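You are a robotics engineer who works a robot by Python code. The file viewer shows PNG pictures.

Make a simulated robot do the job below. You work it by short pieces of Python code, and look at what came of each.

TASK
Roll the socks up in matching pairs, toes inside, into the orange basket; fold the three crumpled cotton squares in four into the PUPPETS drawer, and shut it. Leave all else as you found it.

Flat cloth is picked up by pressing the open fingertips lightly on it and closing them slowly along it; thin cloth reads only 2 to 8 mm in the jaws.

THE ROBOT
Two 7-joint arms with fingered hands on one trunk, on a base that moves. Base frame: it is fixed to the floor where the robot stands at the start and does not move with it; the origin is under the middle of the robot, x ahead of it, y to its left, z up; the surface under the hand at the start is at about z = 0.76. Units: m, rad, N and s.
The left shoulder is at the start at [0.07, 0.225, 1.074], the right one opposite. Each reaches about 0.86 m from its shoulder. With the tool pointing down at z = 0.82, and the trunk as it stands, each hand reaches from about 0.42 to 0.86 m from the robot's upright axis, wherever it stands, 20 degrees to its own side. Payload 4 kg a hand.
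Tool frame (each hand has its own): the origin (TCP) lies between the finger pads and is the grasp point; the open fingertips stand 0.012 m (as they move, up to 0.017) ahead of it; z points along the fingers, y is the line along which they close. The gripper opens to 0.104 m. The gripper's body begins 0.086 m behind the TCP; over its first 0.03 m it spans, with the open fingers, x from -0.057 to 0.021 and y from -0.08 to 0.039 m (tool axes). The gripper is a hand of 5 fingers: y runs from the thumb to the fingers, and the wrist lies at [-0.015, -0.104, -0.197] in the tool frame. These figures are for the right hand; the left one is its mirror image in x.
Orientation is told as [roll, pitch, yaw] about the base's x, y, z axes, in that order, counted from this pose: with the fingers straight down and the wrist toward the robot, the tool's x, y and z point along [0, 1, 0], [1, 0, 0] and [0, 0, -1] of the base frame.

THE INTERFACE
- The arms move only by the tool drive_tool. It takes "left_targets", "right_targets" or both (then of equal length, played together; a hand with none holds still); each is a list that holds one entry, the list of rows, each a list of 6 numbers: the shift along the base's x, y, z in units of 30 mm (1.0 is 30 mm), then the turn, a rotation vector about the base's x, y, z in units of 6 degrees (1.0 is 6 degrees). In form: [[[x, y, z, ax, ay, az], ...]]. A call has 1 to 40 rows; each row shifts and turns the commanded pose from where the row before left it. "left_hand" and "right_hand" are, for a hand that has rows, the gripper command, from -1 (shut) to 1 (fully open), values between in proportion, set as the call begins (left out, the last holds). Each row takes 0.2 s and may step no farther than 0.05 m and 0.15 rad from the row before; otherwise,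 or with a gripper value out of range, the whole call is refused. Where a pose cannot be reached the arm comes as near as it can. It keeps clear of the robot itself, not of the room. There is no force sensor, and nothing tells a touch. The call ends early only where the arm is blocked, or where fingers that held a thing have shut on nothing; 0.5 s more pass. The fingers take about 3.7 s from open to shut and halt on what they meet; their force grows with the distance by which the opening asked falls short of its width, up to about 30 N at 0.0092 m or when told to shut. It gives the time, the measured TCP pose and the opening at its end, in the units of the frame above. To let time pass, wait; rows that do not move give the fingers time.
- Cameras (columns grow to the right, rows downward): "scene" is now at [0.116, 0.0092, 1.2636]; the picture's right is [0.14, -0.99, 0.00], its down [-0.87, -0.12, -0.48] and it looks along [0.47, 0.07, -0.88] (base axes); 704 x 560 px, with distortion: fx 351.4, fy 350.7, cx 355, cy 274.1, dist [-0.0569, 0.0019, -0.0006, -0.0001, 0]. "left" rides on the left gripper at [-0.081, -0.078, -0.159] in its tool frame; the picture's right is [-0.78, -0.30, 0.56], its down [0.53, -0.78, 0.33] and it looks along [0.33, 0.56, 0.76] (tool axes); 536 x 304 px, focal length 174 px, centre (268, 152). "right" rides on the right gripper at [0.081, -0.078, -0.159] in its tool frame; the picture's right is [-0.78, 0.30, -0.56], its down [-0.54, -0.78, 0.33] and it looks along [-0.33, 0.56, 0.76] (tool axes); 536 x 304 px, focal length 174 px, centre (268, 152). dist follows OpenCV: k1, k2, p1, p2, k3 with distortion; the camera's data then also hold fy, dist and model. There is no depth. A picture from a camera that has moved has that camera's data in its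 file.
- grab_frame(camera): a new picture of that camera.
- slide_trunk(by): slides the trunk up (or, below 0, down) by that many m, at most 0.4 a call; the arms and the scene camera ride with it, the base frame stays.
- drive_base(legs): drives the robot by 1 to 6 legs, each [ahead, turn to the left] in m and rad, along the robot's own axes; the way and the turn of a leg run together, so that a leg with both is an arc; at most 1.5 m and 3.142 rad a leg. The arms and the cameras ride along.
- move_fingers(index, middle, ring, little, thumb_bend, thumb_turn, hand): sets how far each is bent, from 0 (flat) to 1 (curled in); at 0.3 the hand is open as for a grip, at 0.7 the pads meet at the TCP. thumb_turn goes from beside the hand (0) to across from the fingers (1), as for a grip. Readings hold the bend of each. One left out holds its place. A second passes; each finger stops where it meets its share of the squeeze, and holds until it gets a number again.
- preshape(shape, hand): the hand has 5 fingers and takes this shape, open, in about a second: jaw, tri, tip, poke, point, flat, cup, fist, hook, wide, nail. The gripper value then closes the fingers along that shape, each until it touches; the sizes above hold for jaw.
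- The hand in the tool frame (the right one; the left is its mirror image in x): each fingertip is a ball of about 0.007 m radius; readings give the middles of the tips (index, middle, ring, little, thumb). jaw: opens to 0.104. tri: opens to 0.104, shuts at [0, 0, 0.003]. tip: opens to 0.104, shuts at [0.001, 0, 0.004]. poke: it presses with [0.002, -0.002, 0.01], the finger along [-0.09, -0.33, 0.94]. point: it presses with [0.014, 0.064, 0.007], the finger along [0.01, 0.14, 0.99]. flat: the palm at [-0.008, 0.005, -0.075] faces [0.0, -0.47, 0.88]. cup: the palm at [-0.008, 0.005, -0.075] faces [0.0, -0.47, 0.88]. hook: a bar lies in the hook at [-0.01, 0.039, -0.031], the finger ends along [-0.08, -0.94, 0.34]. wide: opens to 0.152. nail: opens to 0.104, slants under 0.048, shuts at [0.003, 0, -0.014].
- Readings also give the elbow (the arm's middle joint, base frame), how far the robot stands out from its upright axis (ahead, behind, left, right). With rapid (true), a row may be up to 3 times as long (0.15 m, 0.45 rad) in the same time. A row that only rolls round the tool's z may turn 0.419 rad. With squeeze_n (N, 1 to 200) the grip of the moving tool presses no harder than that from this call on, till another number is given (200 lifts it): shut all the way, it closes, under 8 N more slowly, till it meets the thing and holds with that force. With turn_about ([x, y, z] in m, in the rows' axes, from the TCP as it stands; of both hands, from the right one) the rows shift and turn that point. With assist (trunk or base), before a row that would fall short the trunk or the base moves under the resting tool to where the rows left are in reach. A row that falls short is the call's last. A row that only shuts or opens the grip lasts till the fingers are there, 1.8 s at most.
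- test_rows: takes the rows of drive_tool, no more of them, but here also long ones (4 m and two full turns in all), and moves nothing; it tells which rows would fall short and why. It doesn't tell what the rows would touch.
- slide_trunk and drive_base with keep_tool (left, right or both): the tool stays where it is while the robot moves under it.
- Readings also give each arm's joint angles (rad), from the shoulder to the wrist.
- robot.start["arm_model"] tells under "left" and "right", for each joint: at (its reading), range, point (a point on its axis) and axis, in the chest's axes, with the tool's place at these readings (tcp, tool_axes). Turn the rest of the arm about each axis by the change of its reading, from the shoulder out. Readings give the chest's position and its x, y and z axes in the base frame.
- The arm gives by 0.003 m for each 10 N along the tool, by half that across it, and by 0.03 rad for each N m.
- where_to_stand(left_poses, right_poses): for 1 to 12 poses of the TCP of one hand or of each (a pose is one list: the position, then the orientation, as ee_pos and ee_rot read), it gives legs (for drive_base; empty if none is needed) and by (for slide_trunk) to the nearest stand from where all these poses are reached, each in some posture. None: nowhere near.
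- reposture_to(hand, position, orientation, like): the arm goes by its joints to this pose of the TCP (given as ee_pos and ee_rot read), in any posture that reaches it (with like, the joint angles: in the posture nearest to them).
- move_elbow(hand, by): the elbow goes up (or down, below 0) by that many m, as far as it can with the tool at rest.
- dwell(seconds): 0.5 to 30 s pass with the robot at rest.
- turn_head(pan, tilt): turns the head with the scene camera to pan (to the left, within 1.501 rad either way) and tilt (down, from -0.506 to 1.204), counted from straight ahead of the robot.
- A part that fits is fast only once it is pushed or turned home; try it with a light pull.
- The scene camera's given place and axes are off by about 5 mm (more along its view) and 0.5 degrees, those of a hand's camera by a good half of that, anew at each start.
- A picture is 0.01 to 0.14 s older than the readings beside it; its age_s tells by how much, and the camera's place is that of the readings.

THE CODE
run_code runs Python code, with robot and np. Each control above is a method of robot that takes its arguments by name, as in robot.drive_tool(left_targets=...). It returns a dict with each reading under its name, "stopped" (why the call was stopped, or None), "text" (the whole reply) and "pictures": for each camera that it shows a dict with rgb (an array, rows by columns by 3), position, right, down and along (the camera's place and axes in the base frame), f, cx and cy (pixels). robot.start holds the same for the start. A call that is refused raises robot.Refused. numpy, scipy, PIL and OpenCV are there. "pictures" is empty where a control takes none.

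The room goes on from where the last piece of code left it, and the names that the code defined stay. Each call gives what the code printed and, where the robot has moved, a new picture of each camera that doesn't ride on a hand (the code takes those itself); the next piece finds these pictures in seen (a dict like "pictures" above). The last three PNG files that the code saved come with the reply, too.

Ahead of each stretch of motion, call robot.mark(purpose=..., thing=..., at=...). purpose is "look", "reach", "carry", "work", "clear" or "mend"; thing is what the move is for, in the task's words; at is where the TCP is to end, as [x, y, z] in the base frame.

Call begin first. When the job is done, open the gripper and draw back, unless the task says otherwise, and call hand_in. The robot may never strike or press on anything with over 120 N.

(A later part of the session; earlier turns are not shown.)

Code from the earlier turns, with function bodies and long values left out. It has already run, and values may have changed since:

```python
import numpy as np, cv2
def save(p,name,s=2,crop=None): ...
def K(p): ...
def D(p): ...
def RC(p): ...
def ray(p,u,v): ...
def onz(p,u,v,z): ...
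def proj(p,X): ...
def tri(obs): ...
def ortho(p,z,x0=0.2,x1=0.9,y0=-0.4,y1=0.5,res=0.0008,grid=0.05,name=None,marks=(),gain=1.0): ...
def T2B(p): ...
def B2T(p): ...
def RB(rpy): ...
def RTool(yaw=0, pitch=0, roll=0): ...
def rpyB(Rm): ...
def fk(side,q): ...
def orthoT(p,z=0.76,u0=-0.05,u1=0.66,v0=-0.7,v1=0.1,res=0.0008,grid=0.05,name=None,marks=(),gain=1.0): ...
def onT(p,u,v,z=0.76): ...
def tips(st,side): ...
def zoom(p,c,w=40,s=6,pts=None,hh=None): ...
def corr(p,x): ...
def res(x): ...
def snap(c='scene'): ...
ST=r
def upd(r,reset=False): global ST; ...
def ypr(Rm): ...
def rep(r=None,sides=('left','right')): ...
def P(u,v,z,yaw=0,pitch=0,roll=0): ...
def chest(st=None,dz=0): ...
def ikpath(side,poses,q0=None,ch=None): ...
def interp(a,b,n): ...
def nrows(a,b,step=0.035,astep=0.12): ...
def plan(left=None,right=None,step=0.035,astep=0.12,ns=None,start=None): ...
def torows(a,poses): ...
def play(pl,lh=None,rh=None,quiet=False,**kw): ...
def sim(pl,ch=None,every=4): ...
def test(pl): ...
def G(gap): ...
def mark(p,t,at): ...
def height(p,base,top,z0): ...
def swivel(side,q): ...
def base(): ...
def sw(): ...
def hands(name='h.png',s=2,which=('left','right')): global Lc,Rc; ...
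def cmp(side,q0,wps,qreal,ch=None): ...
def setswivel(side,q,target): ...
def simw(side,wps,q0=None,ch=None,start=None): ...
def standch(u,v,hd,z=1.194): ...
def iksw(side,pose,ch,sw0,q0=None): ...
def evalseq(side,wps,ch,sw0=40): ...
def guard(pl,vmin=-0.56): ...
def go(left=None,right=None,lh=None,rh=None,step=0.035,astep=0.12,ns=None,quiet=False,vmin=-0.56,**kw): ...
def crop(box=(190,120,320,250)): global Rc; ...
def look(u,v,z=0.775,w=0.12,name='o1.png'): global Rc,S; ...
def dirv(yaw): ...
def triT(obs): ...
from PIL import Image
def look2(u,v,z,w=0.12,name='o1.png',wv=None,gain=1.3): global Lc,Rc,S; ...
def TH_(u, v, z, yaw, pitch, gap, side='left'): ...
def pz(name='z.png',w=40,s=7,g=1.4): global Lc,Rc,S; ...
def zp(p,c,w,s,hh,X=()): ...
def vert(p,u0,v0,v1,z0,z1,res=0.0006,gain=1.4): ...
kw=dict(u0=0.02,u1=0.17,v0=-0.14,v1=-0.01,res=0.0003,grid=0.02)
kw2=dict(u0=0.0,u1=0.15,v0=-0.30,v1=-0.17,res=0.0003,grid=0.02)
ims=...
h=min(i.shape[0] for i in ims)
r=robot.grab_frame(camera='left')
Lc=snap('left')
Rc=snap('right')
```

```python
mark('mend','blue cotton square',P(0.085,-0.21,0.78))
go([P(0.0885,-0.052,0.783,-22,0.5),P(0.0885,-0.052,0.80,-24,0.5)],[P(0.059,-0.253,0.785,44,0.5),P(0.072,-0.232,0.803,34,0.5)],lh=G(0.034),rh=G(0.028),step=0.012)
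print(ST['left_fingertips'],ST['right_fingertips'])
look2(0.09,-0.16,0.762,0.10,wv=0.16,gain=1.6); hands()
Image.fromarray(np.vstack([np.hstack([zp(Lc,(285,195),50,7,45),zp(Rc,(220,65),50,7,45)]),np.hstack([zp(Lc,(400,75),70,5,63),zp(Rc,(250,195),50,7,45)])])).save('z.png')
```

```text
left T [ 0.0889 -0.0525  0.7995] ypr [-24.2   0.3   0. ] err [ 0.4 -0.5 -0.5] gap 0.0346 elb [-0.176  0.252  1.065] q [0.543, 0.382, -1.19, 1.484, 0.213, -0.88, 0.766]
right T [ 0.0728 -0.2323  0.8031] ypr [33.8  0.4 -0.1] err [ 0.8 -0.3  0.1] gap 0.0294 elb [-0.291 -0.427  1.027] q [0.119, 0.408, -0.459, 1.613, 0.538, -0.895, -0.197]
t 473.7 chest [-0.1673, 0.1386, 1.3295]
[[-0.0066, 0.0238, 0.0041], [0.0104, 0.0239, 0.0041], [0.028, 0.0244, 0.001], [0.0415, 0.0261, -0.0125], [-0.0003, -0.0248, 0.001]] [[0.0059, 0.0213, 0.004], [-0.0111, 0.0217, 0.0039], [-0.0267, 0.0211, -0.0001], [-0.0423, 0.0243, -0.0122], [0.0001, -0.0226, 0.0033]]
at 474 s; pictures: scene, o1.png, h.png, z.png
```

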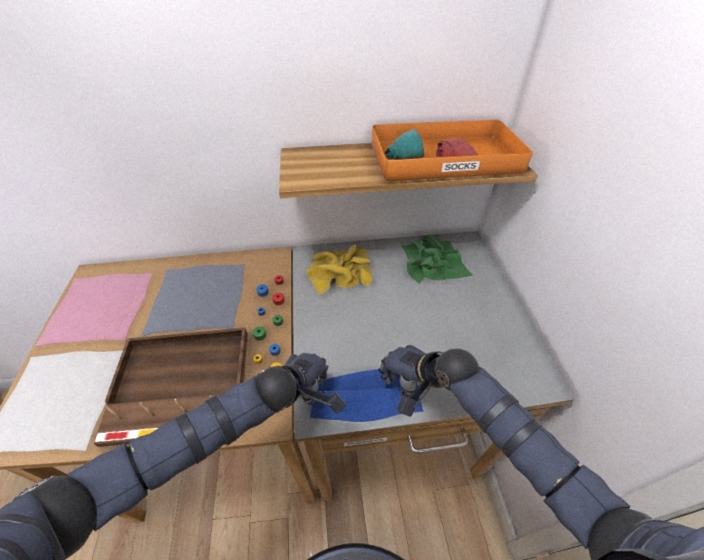

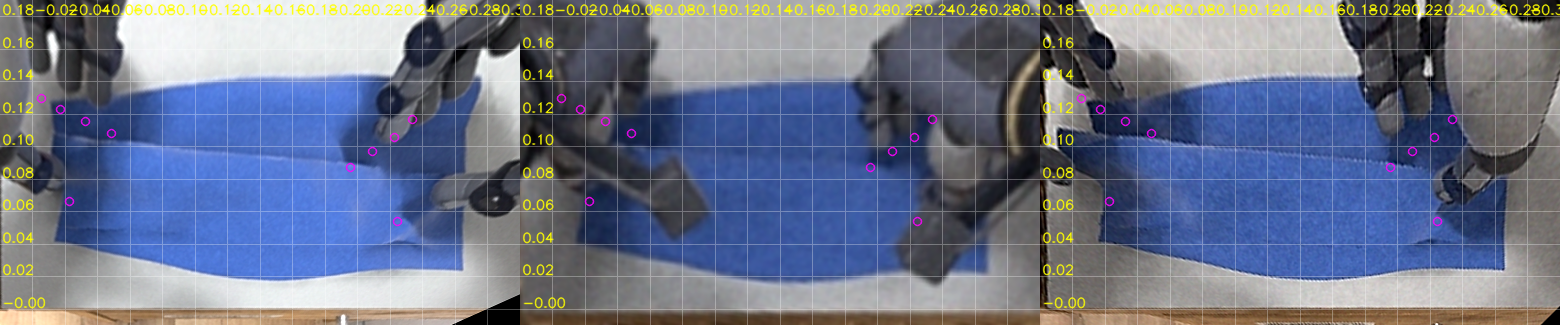

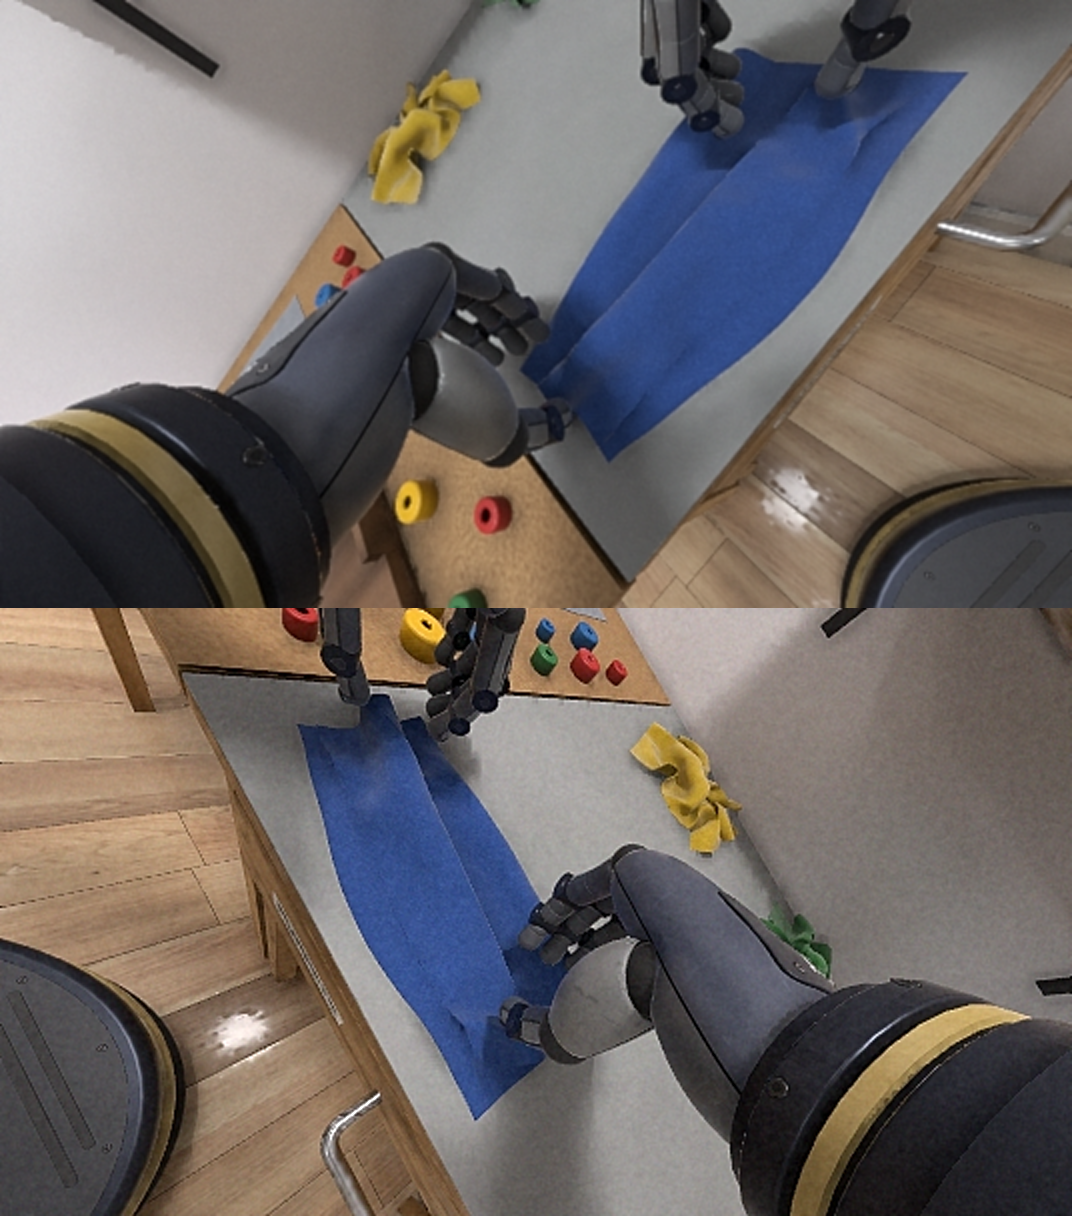

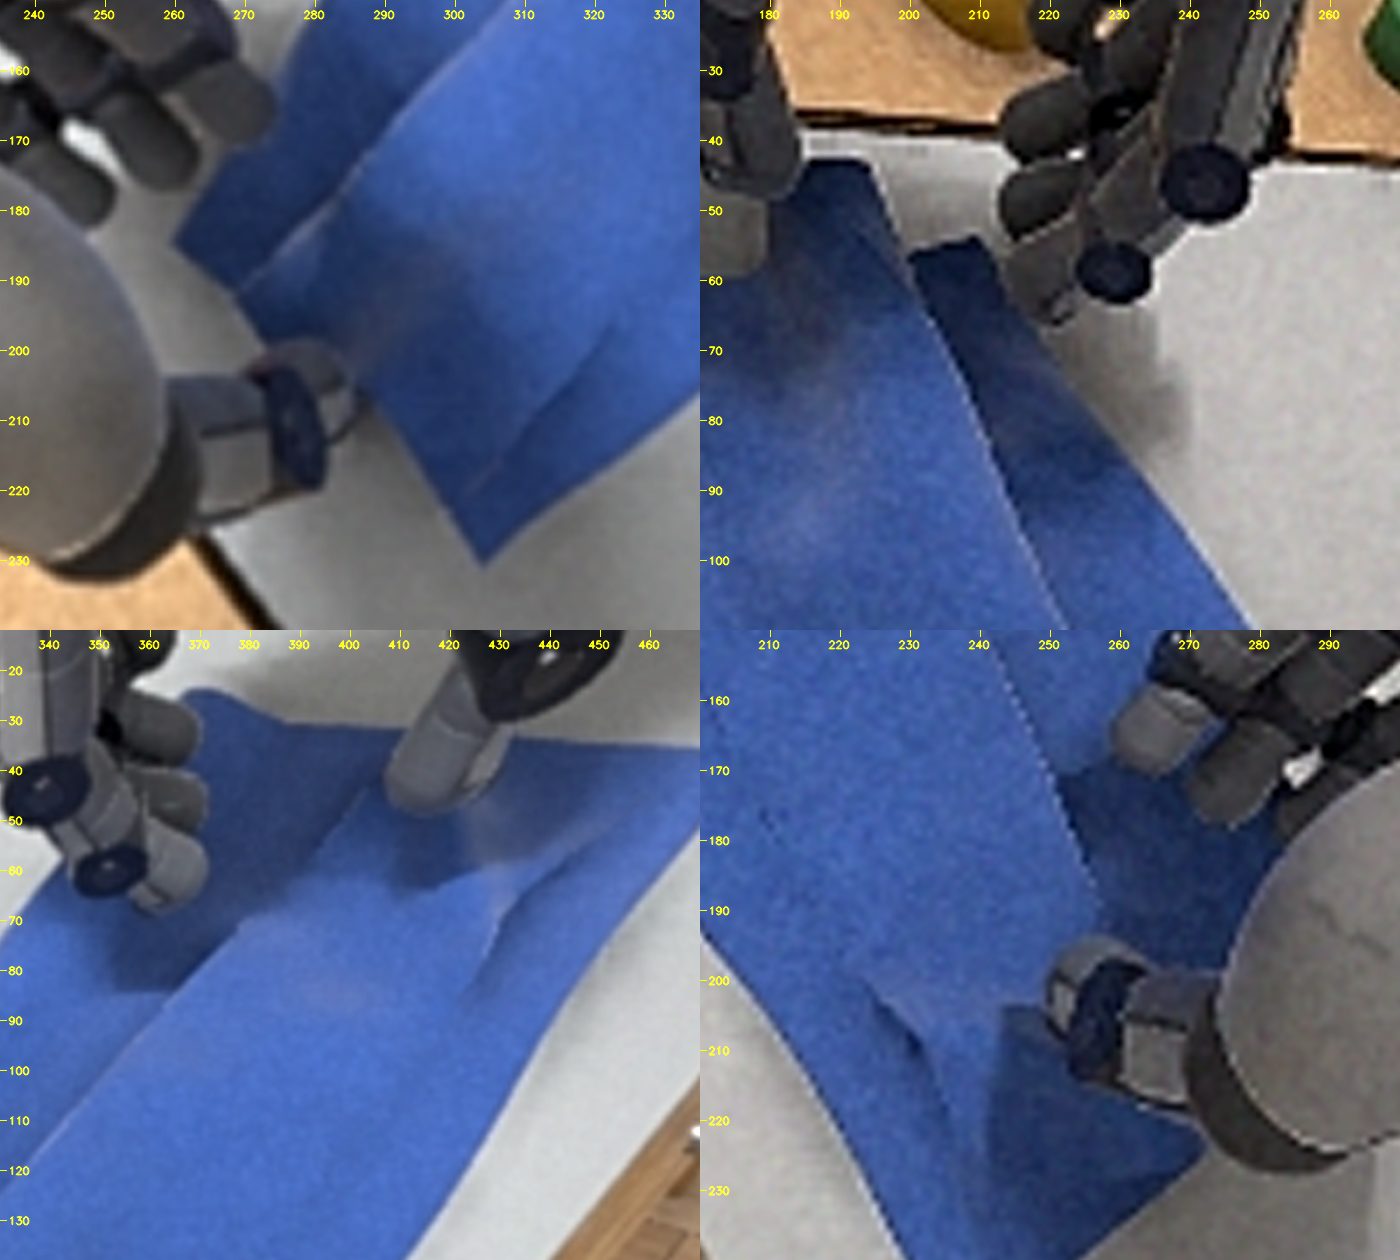

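```python
rep()
Lc=snap('left'); Rc=snap('right'); S=snap()
print('crest L',triT([(Lc,269,192),(Rc,193,43.5)]))
print('fold corner L',triT([(Lc,260,185),(Rc,209,54)]))
kw=dict(u0=0.0,u1=0.17,v0=-0.31,v1=-0.01,res=0.0003,grid=0.02)
Image.fromarray(np.vstack([orthoT(Lc,0.77,gain=1.7,marks=np.vstack([B2T(tips(ST,'left')),B2T(tips(ST,'right'))]),**kw),orthoT(Rc,0.77,gain=1.7,**kw)])).save('o1.png')
```

```text
left T [ 0.0889 -0.0525  0.7995] ypr [-24.2   0.3   0. ] err [ 0.4 -0.5 -0.5] gap 0.0346 elb [-0.176  0.252  1.065] q [0.543, 0.382, -1.19, 1.484, 0.213, -0.88, 0.766]
right T [ 0.0728 -0.2323  0.8031] ypr [33.8  0.4 -0.1] err [ 0.8 -0.3  0.1] gap 0.0294 elb [-0.291 -0.427  1.027] q [0.119, 0.408, -0.459, 1.613, 0.538, -0.895, -0.197]
t 473.7 chest [-0.1673, 0.1386, 1.3295]
crest L (array([ 0.0863, -0.0442,  0.7947]), [0.0005, 0.0005])
fold corner L (array([ 0.1233, -0.0326,  0.766 ]), [0.0001, 0.0001])
at 474 s; pictures: o1.png
```

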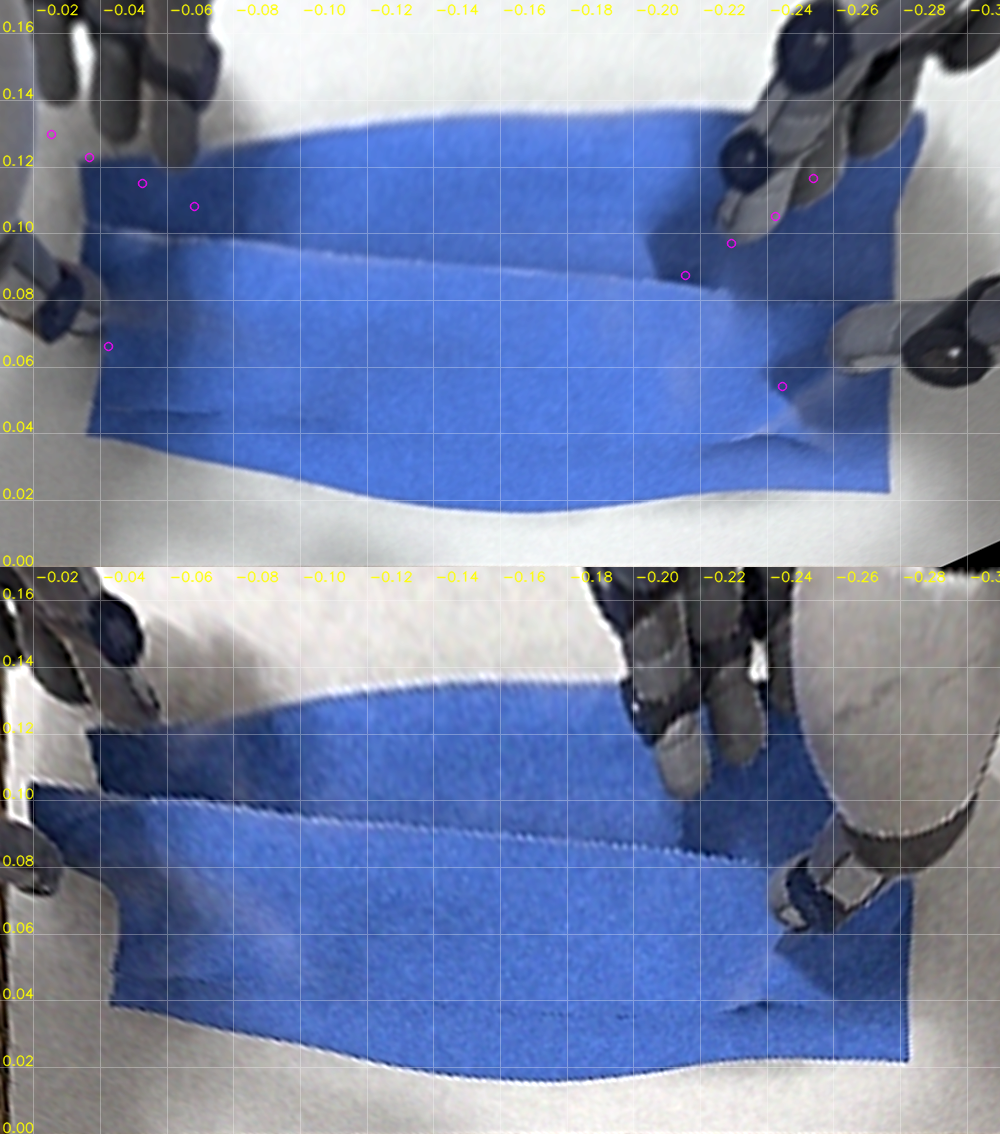

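```python
wl=[P(0.087,-0.058,0.797,-28,0),P(0.086,-0.06,0.783,-28,0)]; wr=[P(0.08,-0.212,0.792,30,0),P(0.08,-0.21,0.7722,30,0)]
go(wl,wr,rh=G(0.026),ns=[3,3],quiet=True)
go([wl[-1]],[wr[-1]],lh=-1,rh=-1,ns=[6],squeeze_n=15)
print(ST['left_fingertips'],ST['right_fingertips'])
go([P(0.09,-0.06,0.80,-28,0),P(0.115,-0.06,0.83,-28,0)],[P(0.083,-0.21,0.79,30,0),P(0.11,-0.21,0.822,30,0)],step=[0.008,0.012])
look2(0.09,-0.16,0.762,0.10,wv=0.16,gain=1.6); hands(); pz()
```

```text
left T [ 0.086  -0.0609  0.7831] ypr [-28.2  -0.1   0. ] err [ 0.  -0.9  0.1] gap 0.0 elb [-0.17   0.246  1.067] q [0.565, 0.363, -1.239, 1.415, 0.253, -0.801, 0.717]
right T [ 0.0811 -0.2089  0.7735] ypr [30.2  0.2 -0.2] err [1.1 1.1 1.3] gap 0.0 elb [-0.285 -0.394  1.018] q [0.134, 0.305, -0.475, 1.491, 0.414, -0.834, -0.138]
t 478.2 chest [-0.1677, 0.1383, 1.3299]
[[-0.0081, 0.0048, 0.0048], [0.0115, 0.0031, 0.0056], [0.0281, 0.0004, -0.0004], [0.0425, 0.0025, -0.0124], [0.0016, -0.0043, 0.0031]] [[0.0042, 0.0063, 0.0044], [-0.0101, 0.0026, 0.0043], [-0.0281, 0.0001, 0.0001], [-0.0432, 0.0012, -0.012], [-0.001, -0.0074, 0.0042]]
left T [ 0.1158 -0.0616  0.8297] ypr [-28.2  -0.2   0. ] err [ 0.8 -1.6 -0.3] gap 0.0 elb [-0.148  0.248  1.085] q [0.653, 0.372, -1.211, 1.461, 0.365, -0.887, 0.654]
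right T [ 0.1109 -0.2097  0.8223] ypr [30.1  0.  -0.3] err [0.9 0.3 0.3] gap 0.0 elb [-0.258 -0.398  1.025] q [0.22, 0.312, -0.461, 1.552, 0.442, -0.97, -0.117]
t 480.0 chest [-0.1669, 0.1385, 1.3299]
at 480 s; pictures: scene, o1.png, h.png, z.png
```

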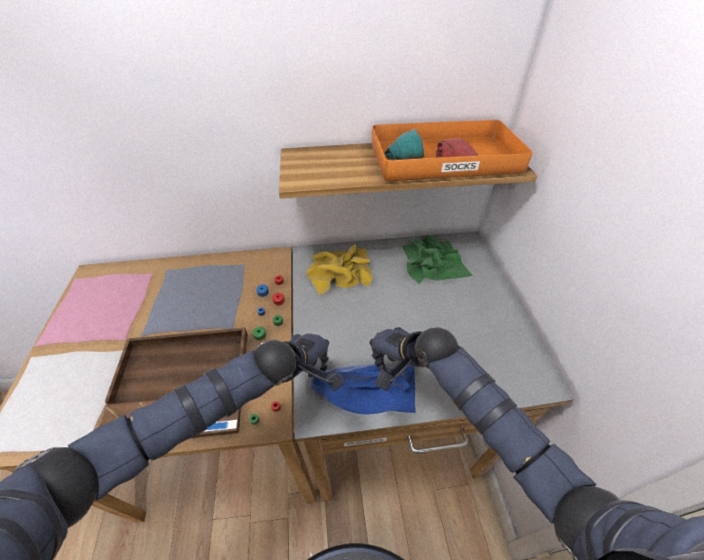

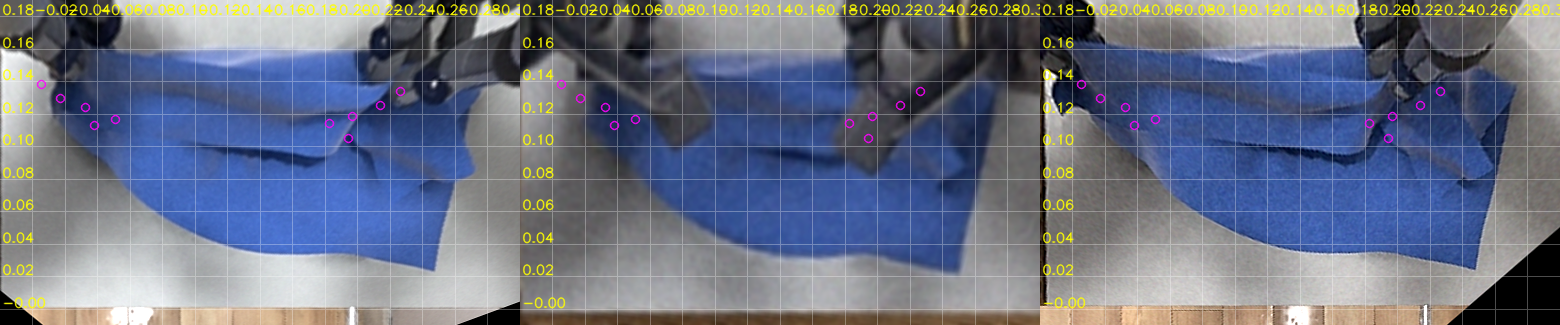

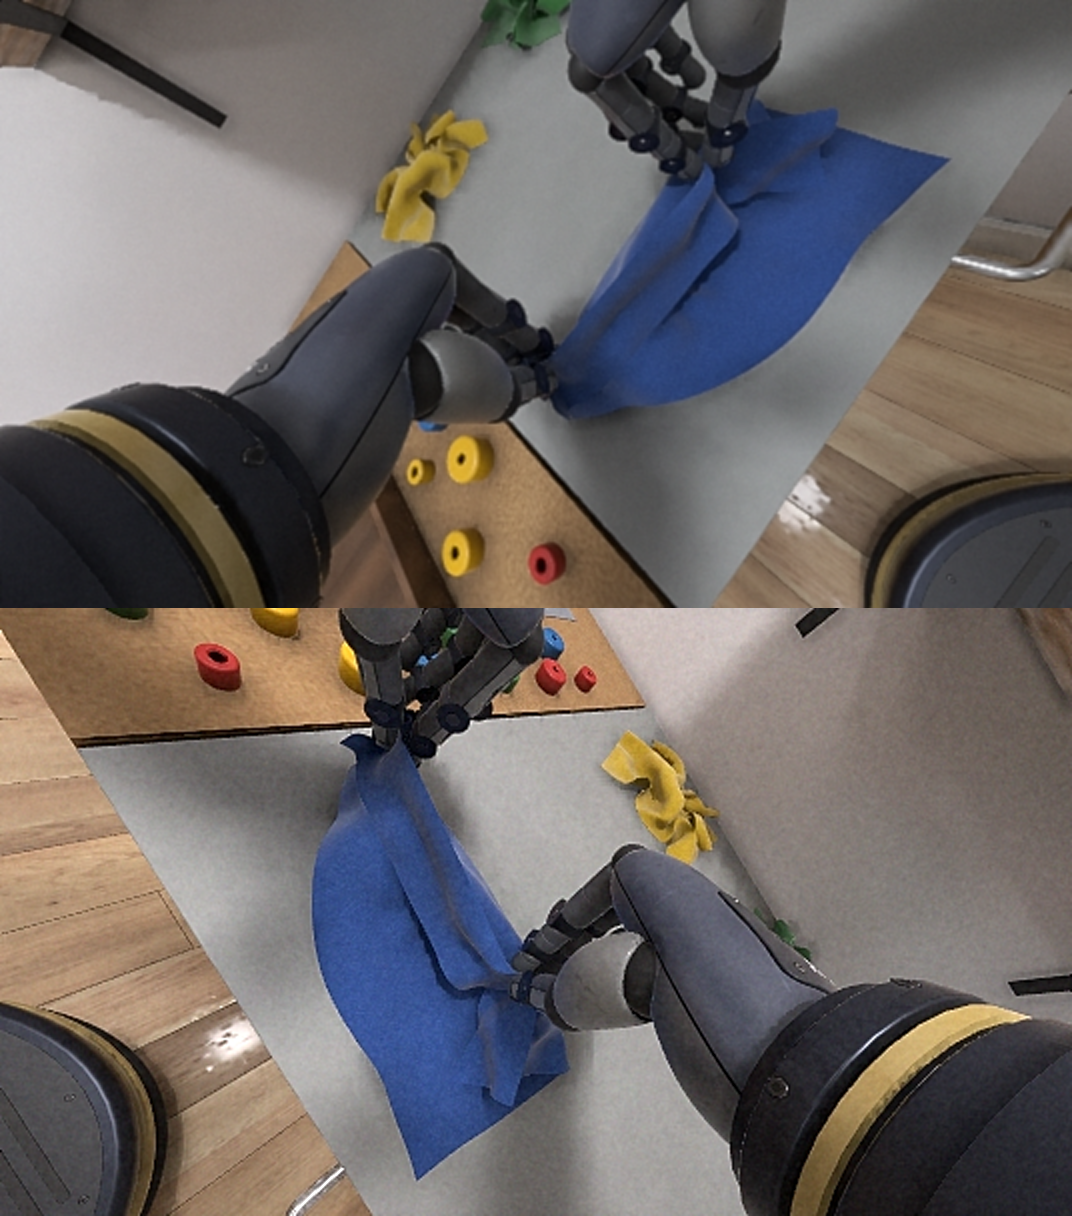

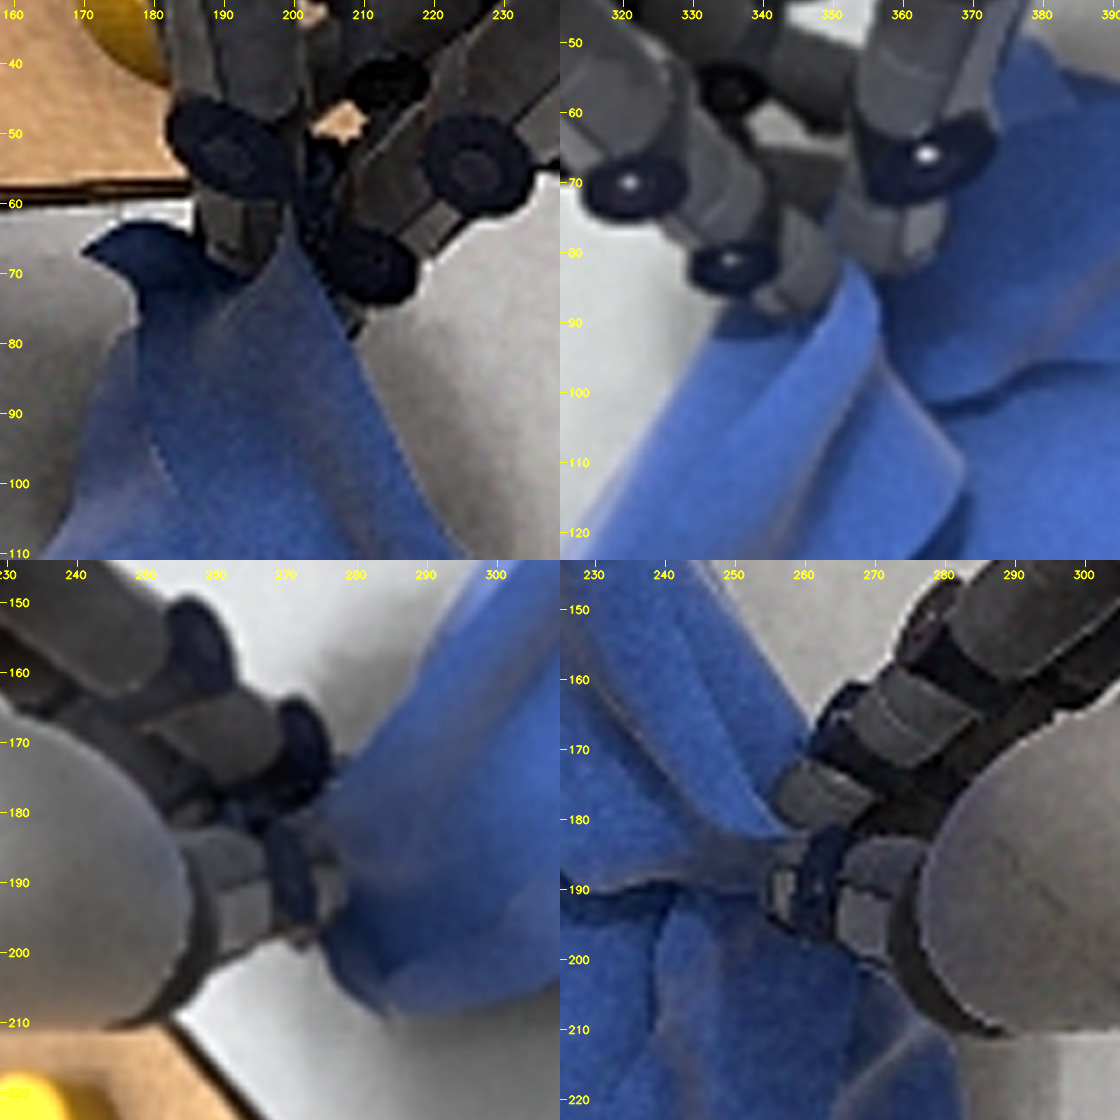

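```python
go([P(0.088,-0.056,0.80,-28,0)],[P(0.11,-0.203,0.826,30,0)],step=0.012,quiet=True)
go([P(0.088,-0.056,0.80,-28,0),P(0.092,-0.054,0.83,-28,0)],[P(0.11,-0.203,0.826,30,0),P(0.135,-0.203,0.85,30,0)],lh=G(0.03),ns=[3,3])
look2(0.09,-0.16,0.762,0.10,wv=0.16,gain=1.6); hands()
```

```text
left T [ 0.0926 -0.055   0.83  ] ypr [-28.2  -0.1   0. ] err [ 0.6 -1.   0. ] gap 0.0294 elb [-0.161  0.263  1.081] q [0.614, 0.419, -1.216, 1.557, 0.323, -0.915, 0.698]
right T [ 0.1358 -0.2035  0.8499] ypr [30.1 -0.  -0.2] err [ 0.8 -0.5 -0.1] gap 0.0 elb [-0.233 -0.391  1.031] q [0.304, 0.293, -0.461, 1.534, 0.456, -1.04, -0.112]
t 484.1 chest [-0.1673, 0.1384, 1.3292]
at 484 s; pictures: scene, o1.png, h.png
```

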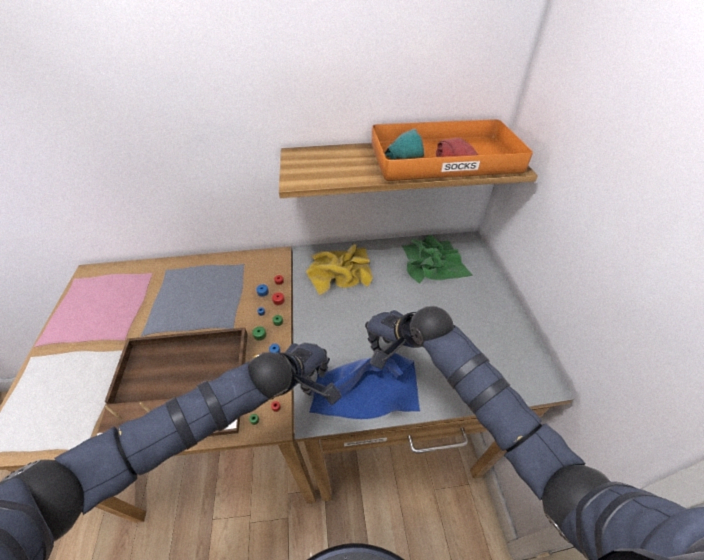

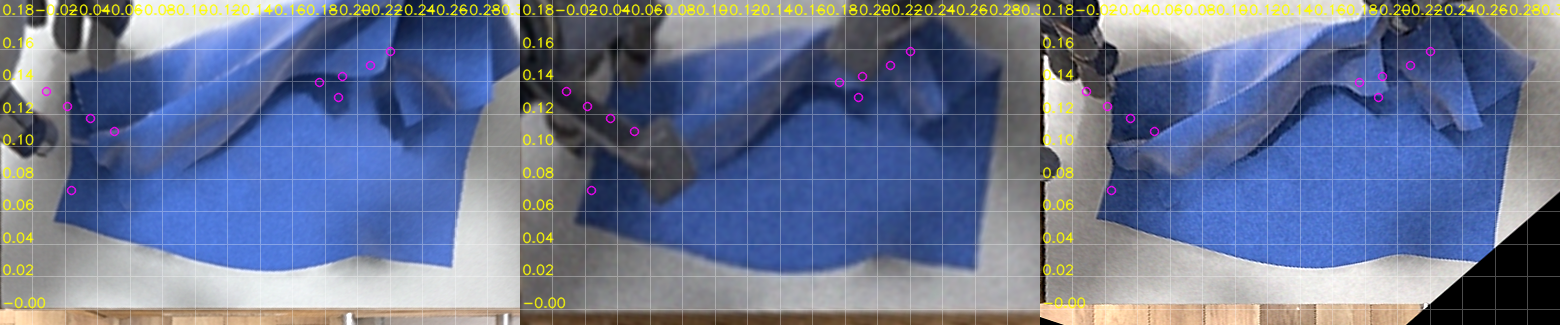

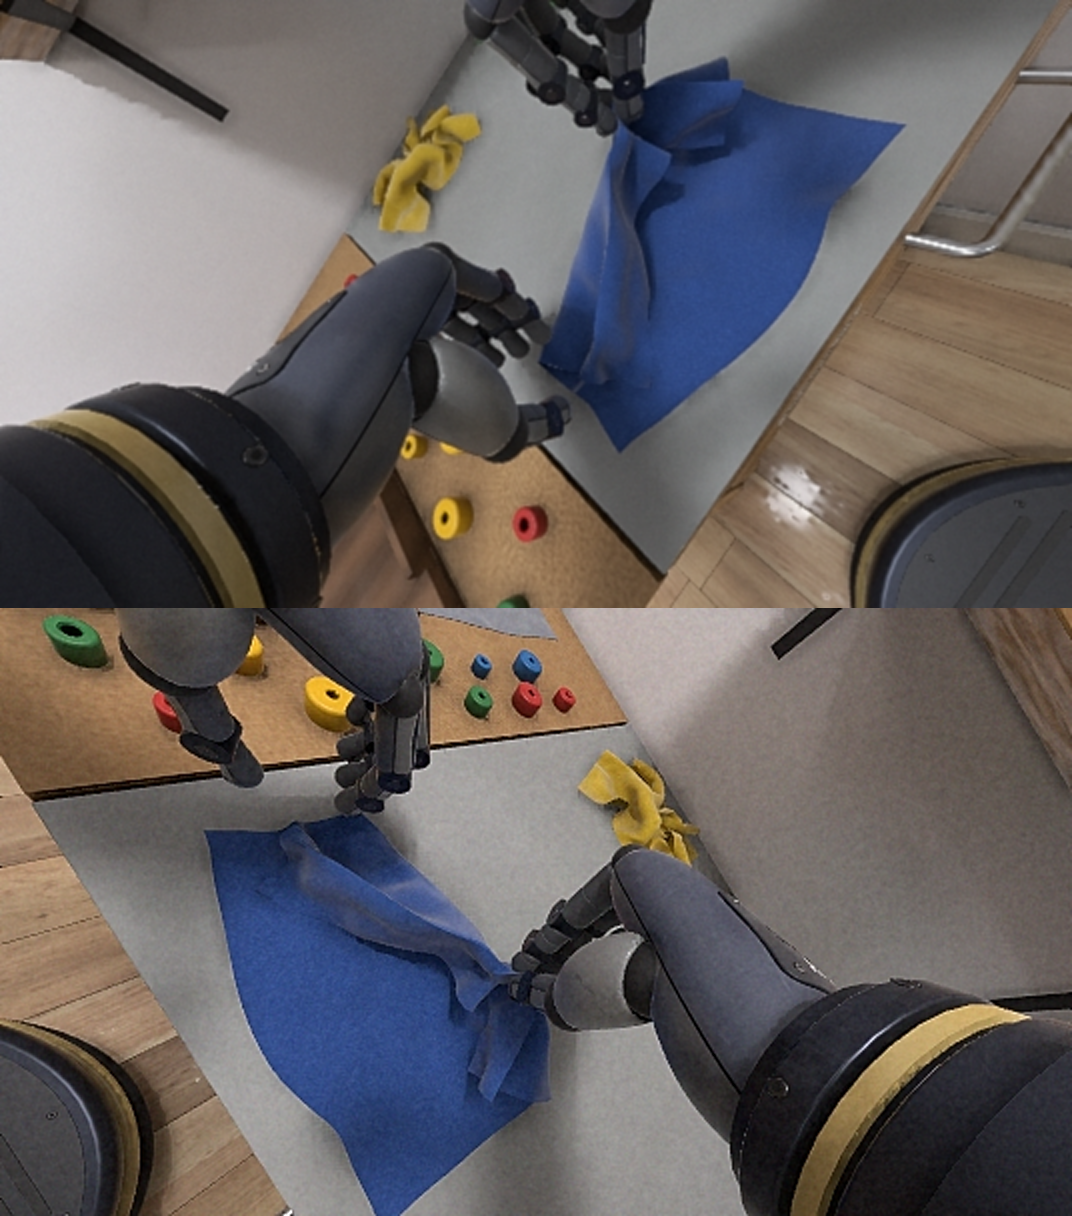

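```python
Lc=snap('left'); Rc=snap('right'); S=snap()
Image.fromarray(np.hstack([zp(Lc,(305,175),45,8,55),zp(Rc,(160,145),65,6,73)[:880]]) if False else zp(Lc,(305,175),45,9,55)).save('z.png')
Image.fromarray(zp(Rc,(165,140),70,8,45)).save('z2.png')
print('fold corner',triT([(Lc,270,181.5),(Rc,180,104)]))
print('near corner',triT([(Lc,311,226),(Rc,102.5,111.5)]))
print('crest end',triT([(Lc,289.5,196),(Rc,149,108)]))
```

```text
fold corner (array([ 0.1479, -0.0417,  0.7505]), [0.0009, 0.0009])
near corner (array([ 0.056 , -0.0319,  0.7542]), [0.0011, 0.0011])
crest end (array([ 0.1002, -0.0454,  0.7633]), [0.0013, 0.0013])
at 484 s; pictures: z.png, z2.png
```

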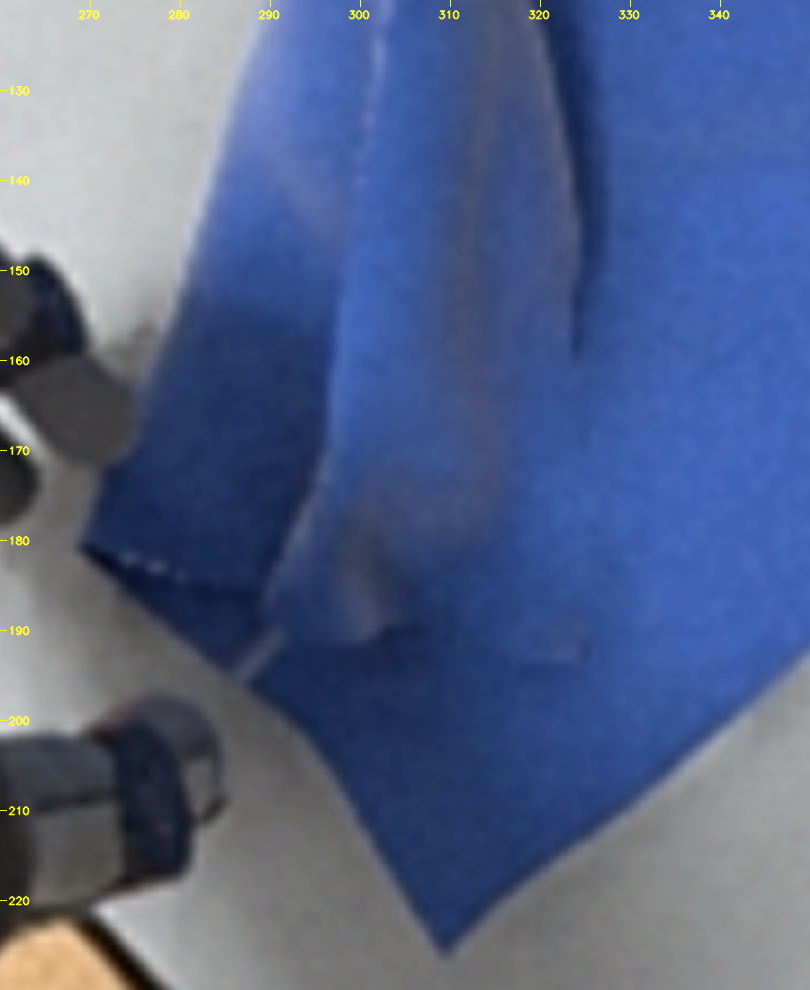

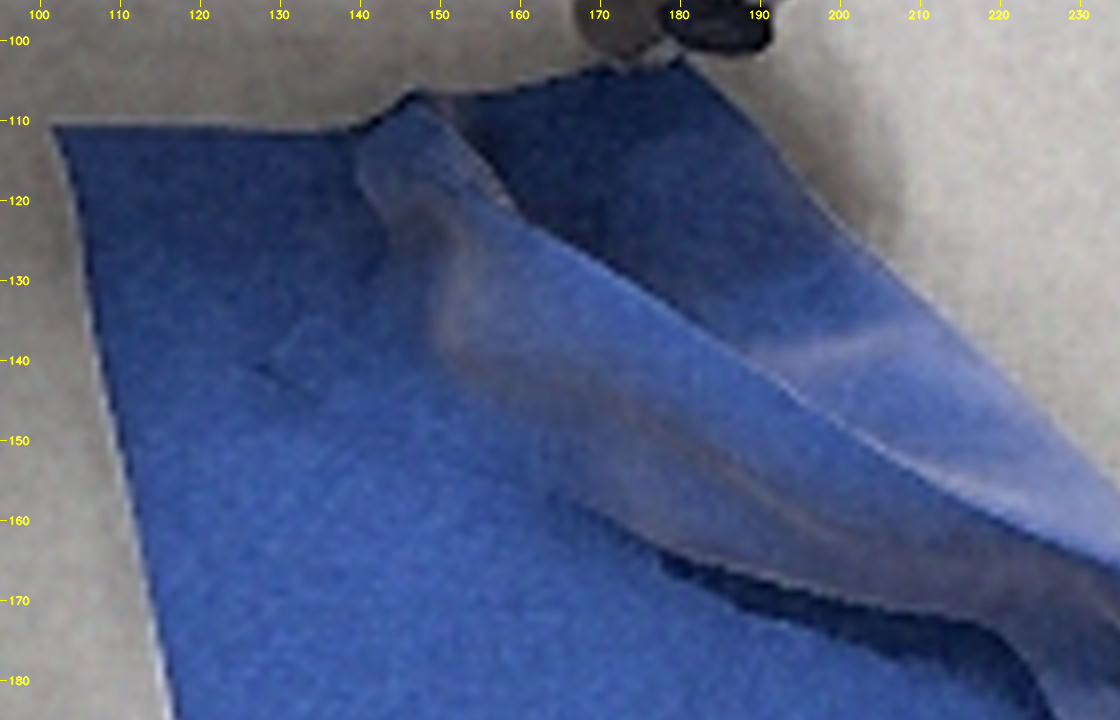

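```python
wl=[P(0.106,-0.086,0.815,-20,0),P(0.106,-0.087,0.779,-20,0)]; wr=[P(0.135,-0.203,0.85,42,0)]*2
test(plan(wl,wr,0.02))
go(wl,wr,lh=G(0.036),step=[0.02,0.013],quiet=True)
hands('h0.png')
go([wl[-1]],lh=-1,ns=[6],squeeze_n=15)
print(ST['left_fingertips'])
go([P(0.115,-0.083,0.80,-24,0),P(0.15,-0.075,0.83,-30,0)],[P(0.14,-0.203,0.85,40,0),P(0.16,-0.203,0.845,36,0)],step=[0.009,0.014])
look2(0.12,-0.16,0.762,0.12,wv=0.16,gain=1.6); hands()
```

```text
every row is in reach
left T [ 0.1071 -0.0885  0.7788] ypr [-20.3  -0.2  -0.2] err [ 1.1 -1.5 -0.2] gap 0.0 elb [-0.165  0.202  1.058] q [0.562, 0.229, -1.189, 1.286, 0.15, -0.864, 0.833]
t 488.6 chest [-0.1672, 0.1384, 1.3292]
[[-0.0057, 0.0039, 0.0042], [0.0108, 0.0001, 0.0037], [0.0271, -0.0007, 0.0004], [0.0426, 0.001, -0.0122], [0.0007, -0.0032, 0.0018]]
left T [ 0.1514 -0.0759  0.8302] ypr [-29.9  -0.1   0. ] err [ 1.4 -0.9  0.2] gap 0.0 elb [-0.124  0.223  1.095] q [0.731, 0.293, -1.225, 1.293, 0.464, -0.822, 0.559]
right T [ 0.1611 -0.2035  0.8447] ypr [36.1  0.   0.1] err [ 1.1 -0.5 -0.3] gap 0.0 elb [-0.204 -0.391  1.043] q [0.405, 0.295, -0.492, 1.384, 0.6, -0.998, -0.274]
t 490.6 chest [-0.1674, 0.1381, 1.3291]
at 492 s; pictures: scene, h0.png, o1.png, h.png
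```

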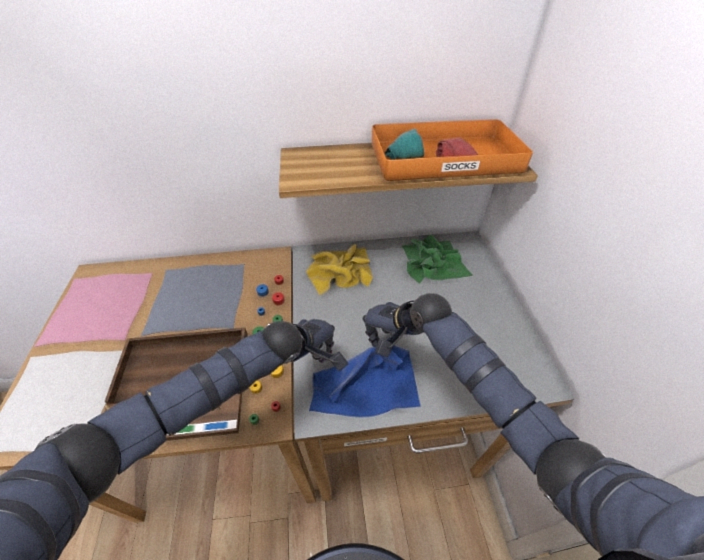

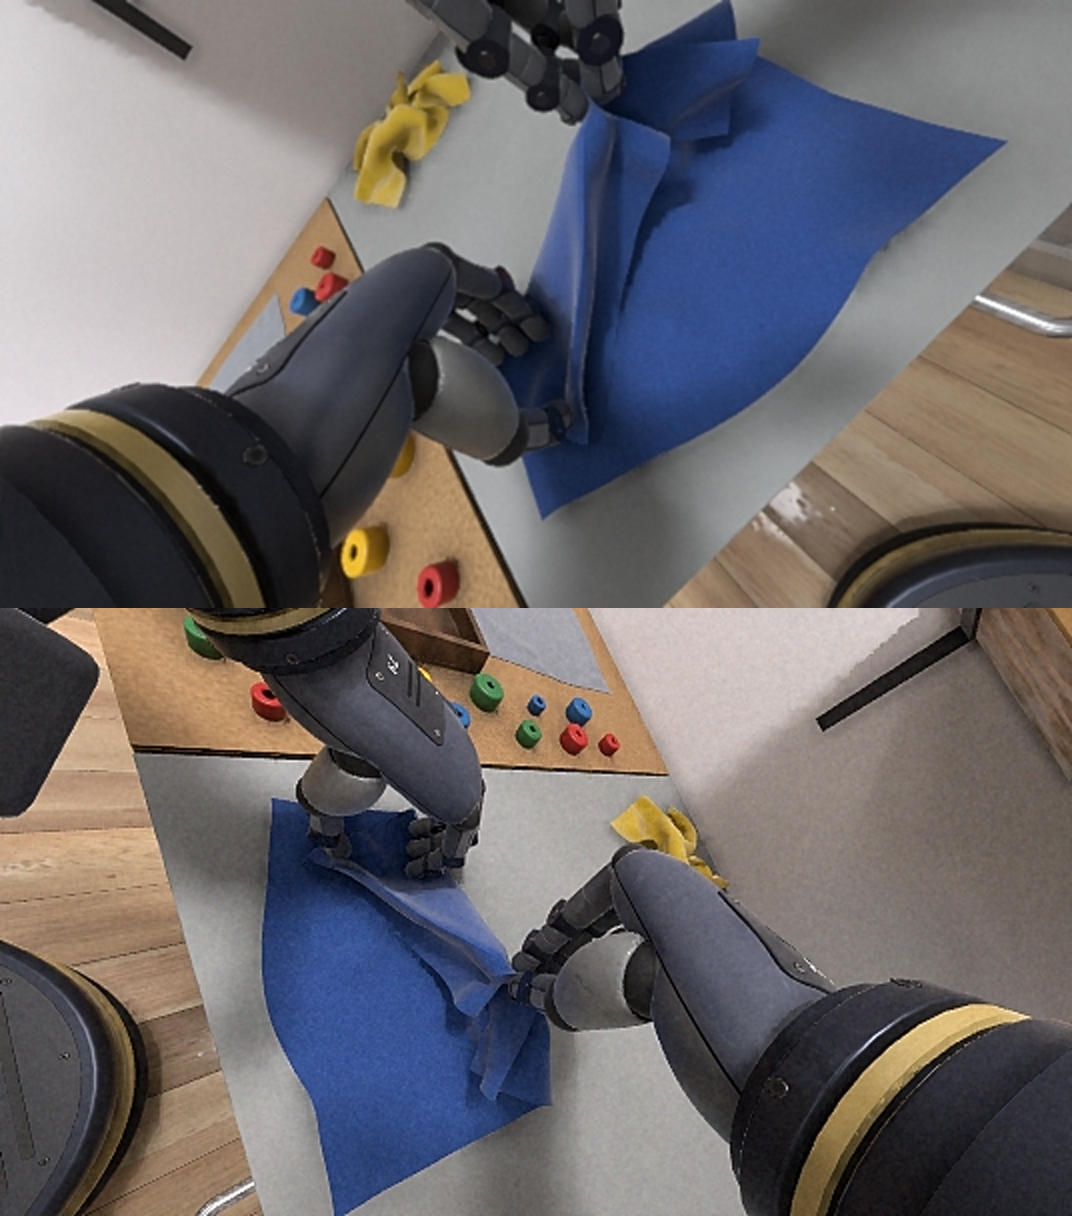

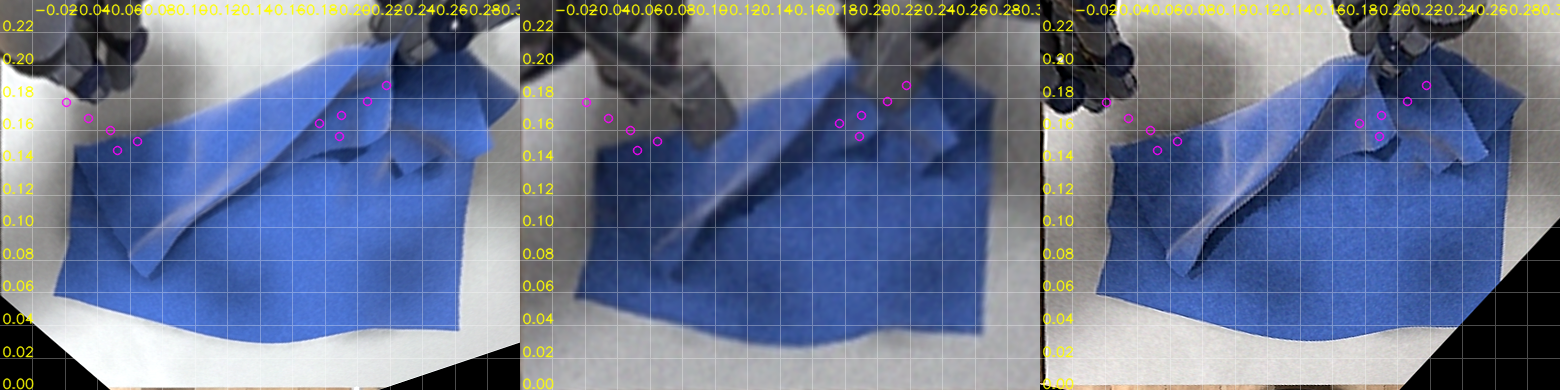

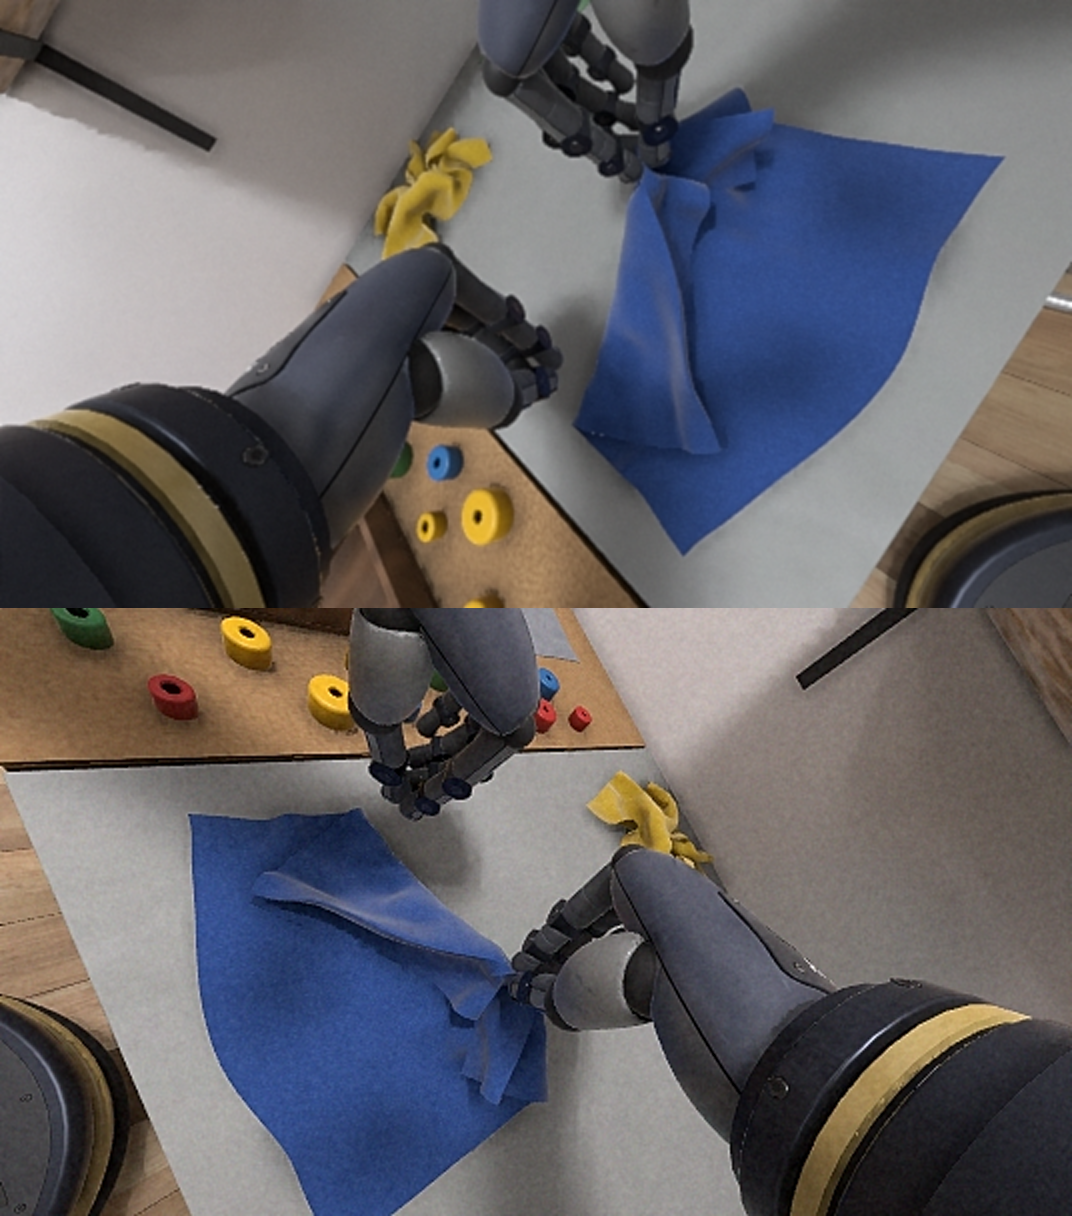

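```python
Lc=snap('left'); Rc=snap('right'); S=snap()
Image.fromarray(np.hstack([zp(Lc,(330,190),45,8,50),zp(Rc,(165,150),55,8,50)])).save('z.png')
print('tip',triT([(Lc,360,226),(Rc,126,144.5)]))
print('crest end',triT([(Lc,343,226),(Rc,131,132)]))
print('fold corner',triT([(Lc,287,213),(Rc,180,101)]))
print('near corner',triT([(Lc,342,277),(Rc,94.5,103)]))
```

```text
tip (array([ 0.0702, -0.0882,  0.7539]), [0.0005, 0.0005])
crest end (array([ 0.0806, -0.0784,  0.7648]), [0.0014, 0.0014])
fold corner (array([ 0.1495, -0.0454,  0.7613]), [0.0009, 0.0009])
near corner (array([ 0.0591, -0.0326,  0.7582]), [0.0008, 0.0008])
at 494 s; pictures: z.png
```

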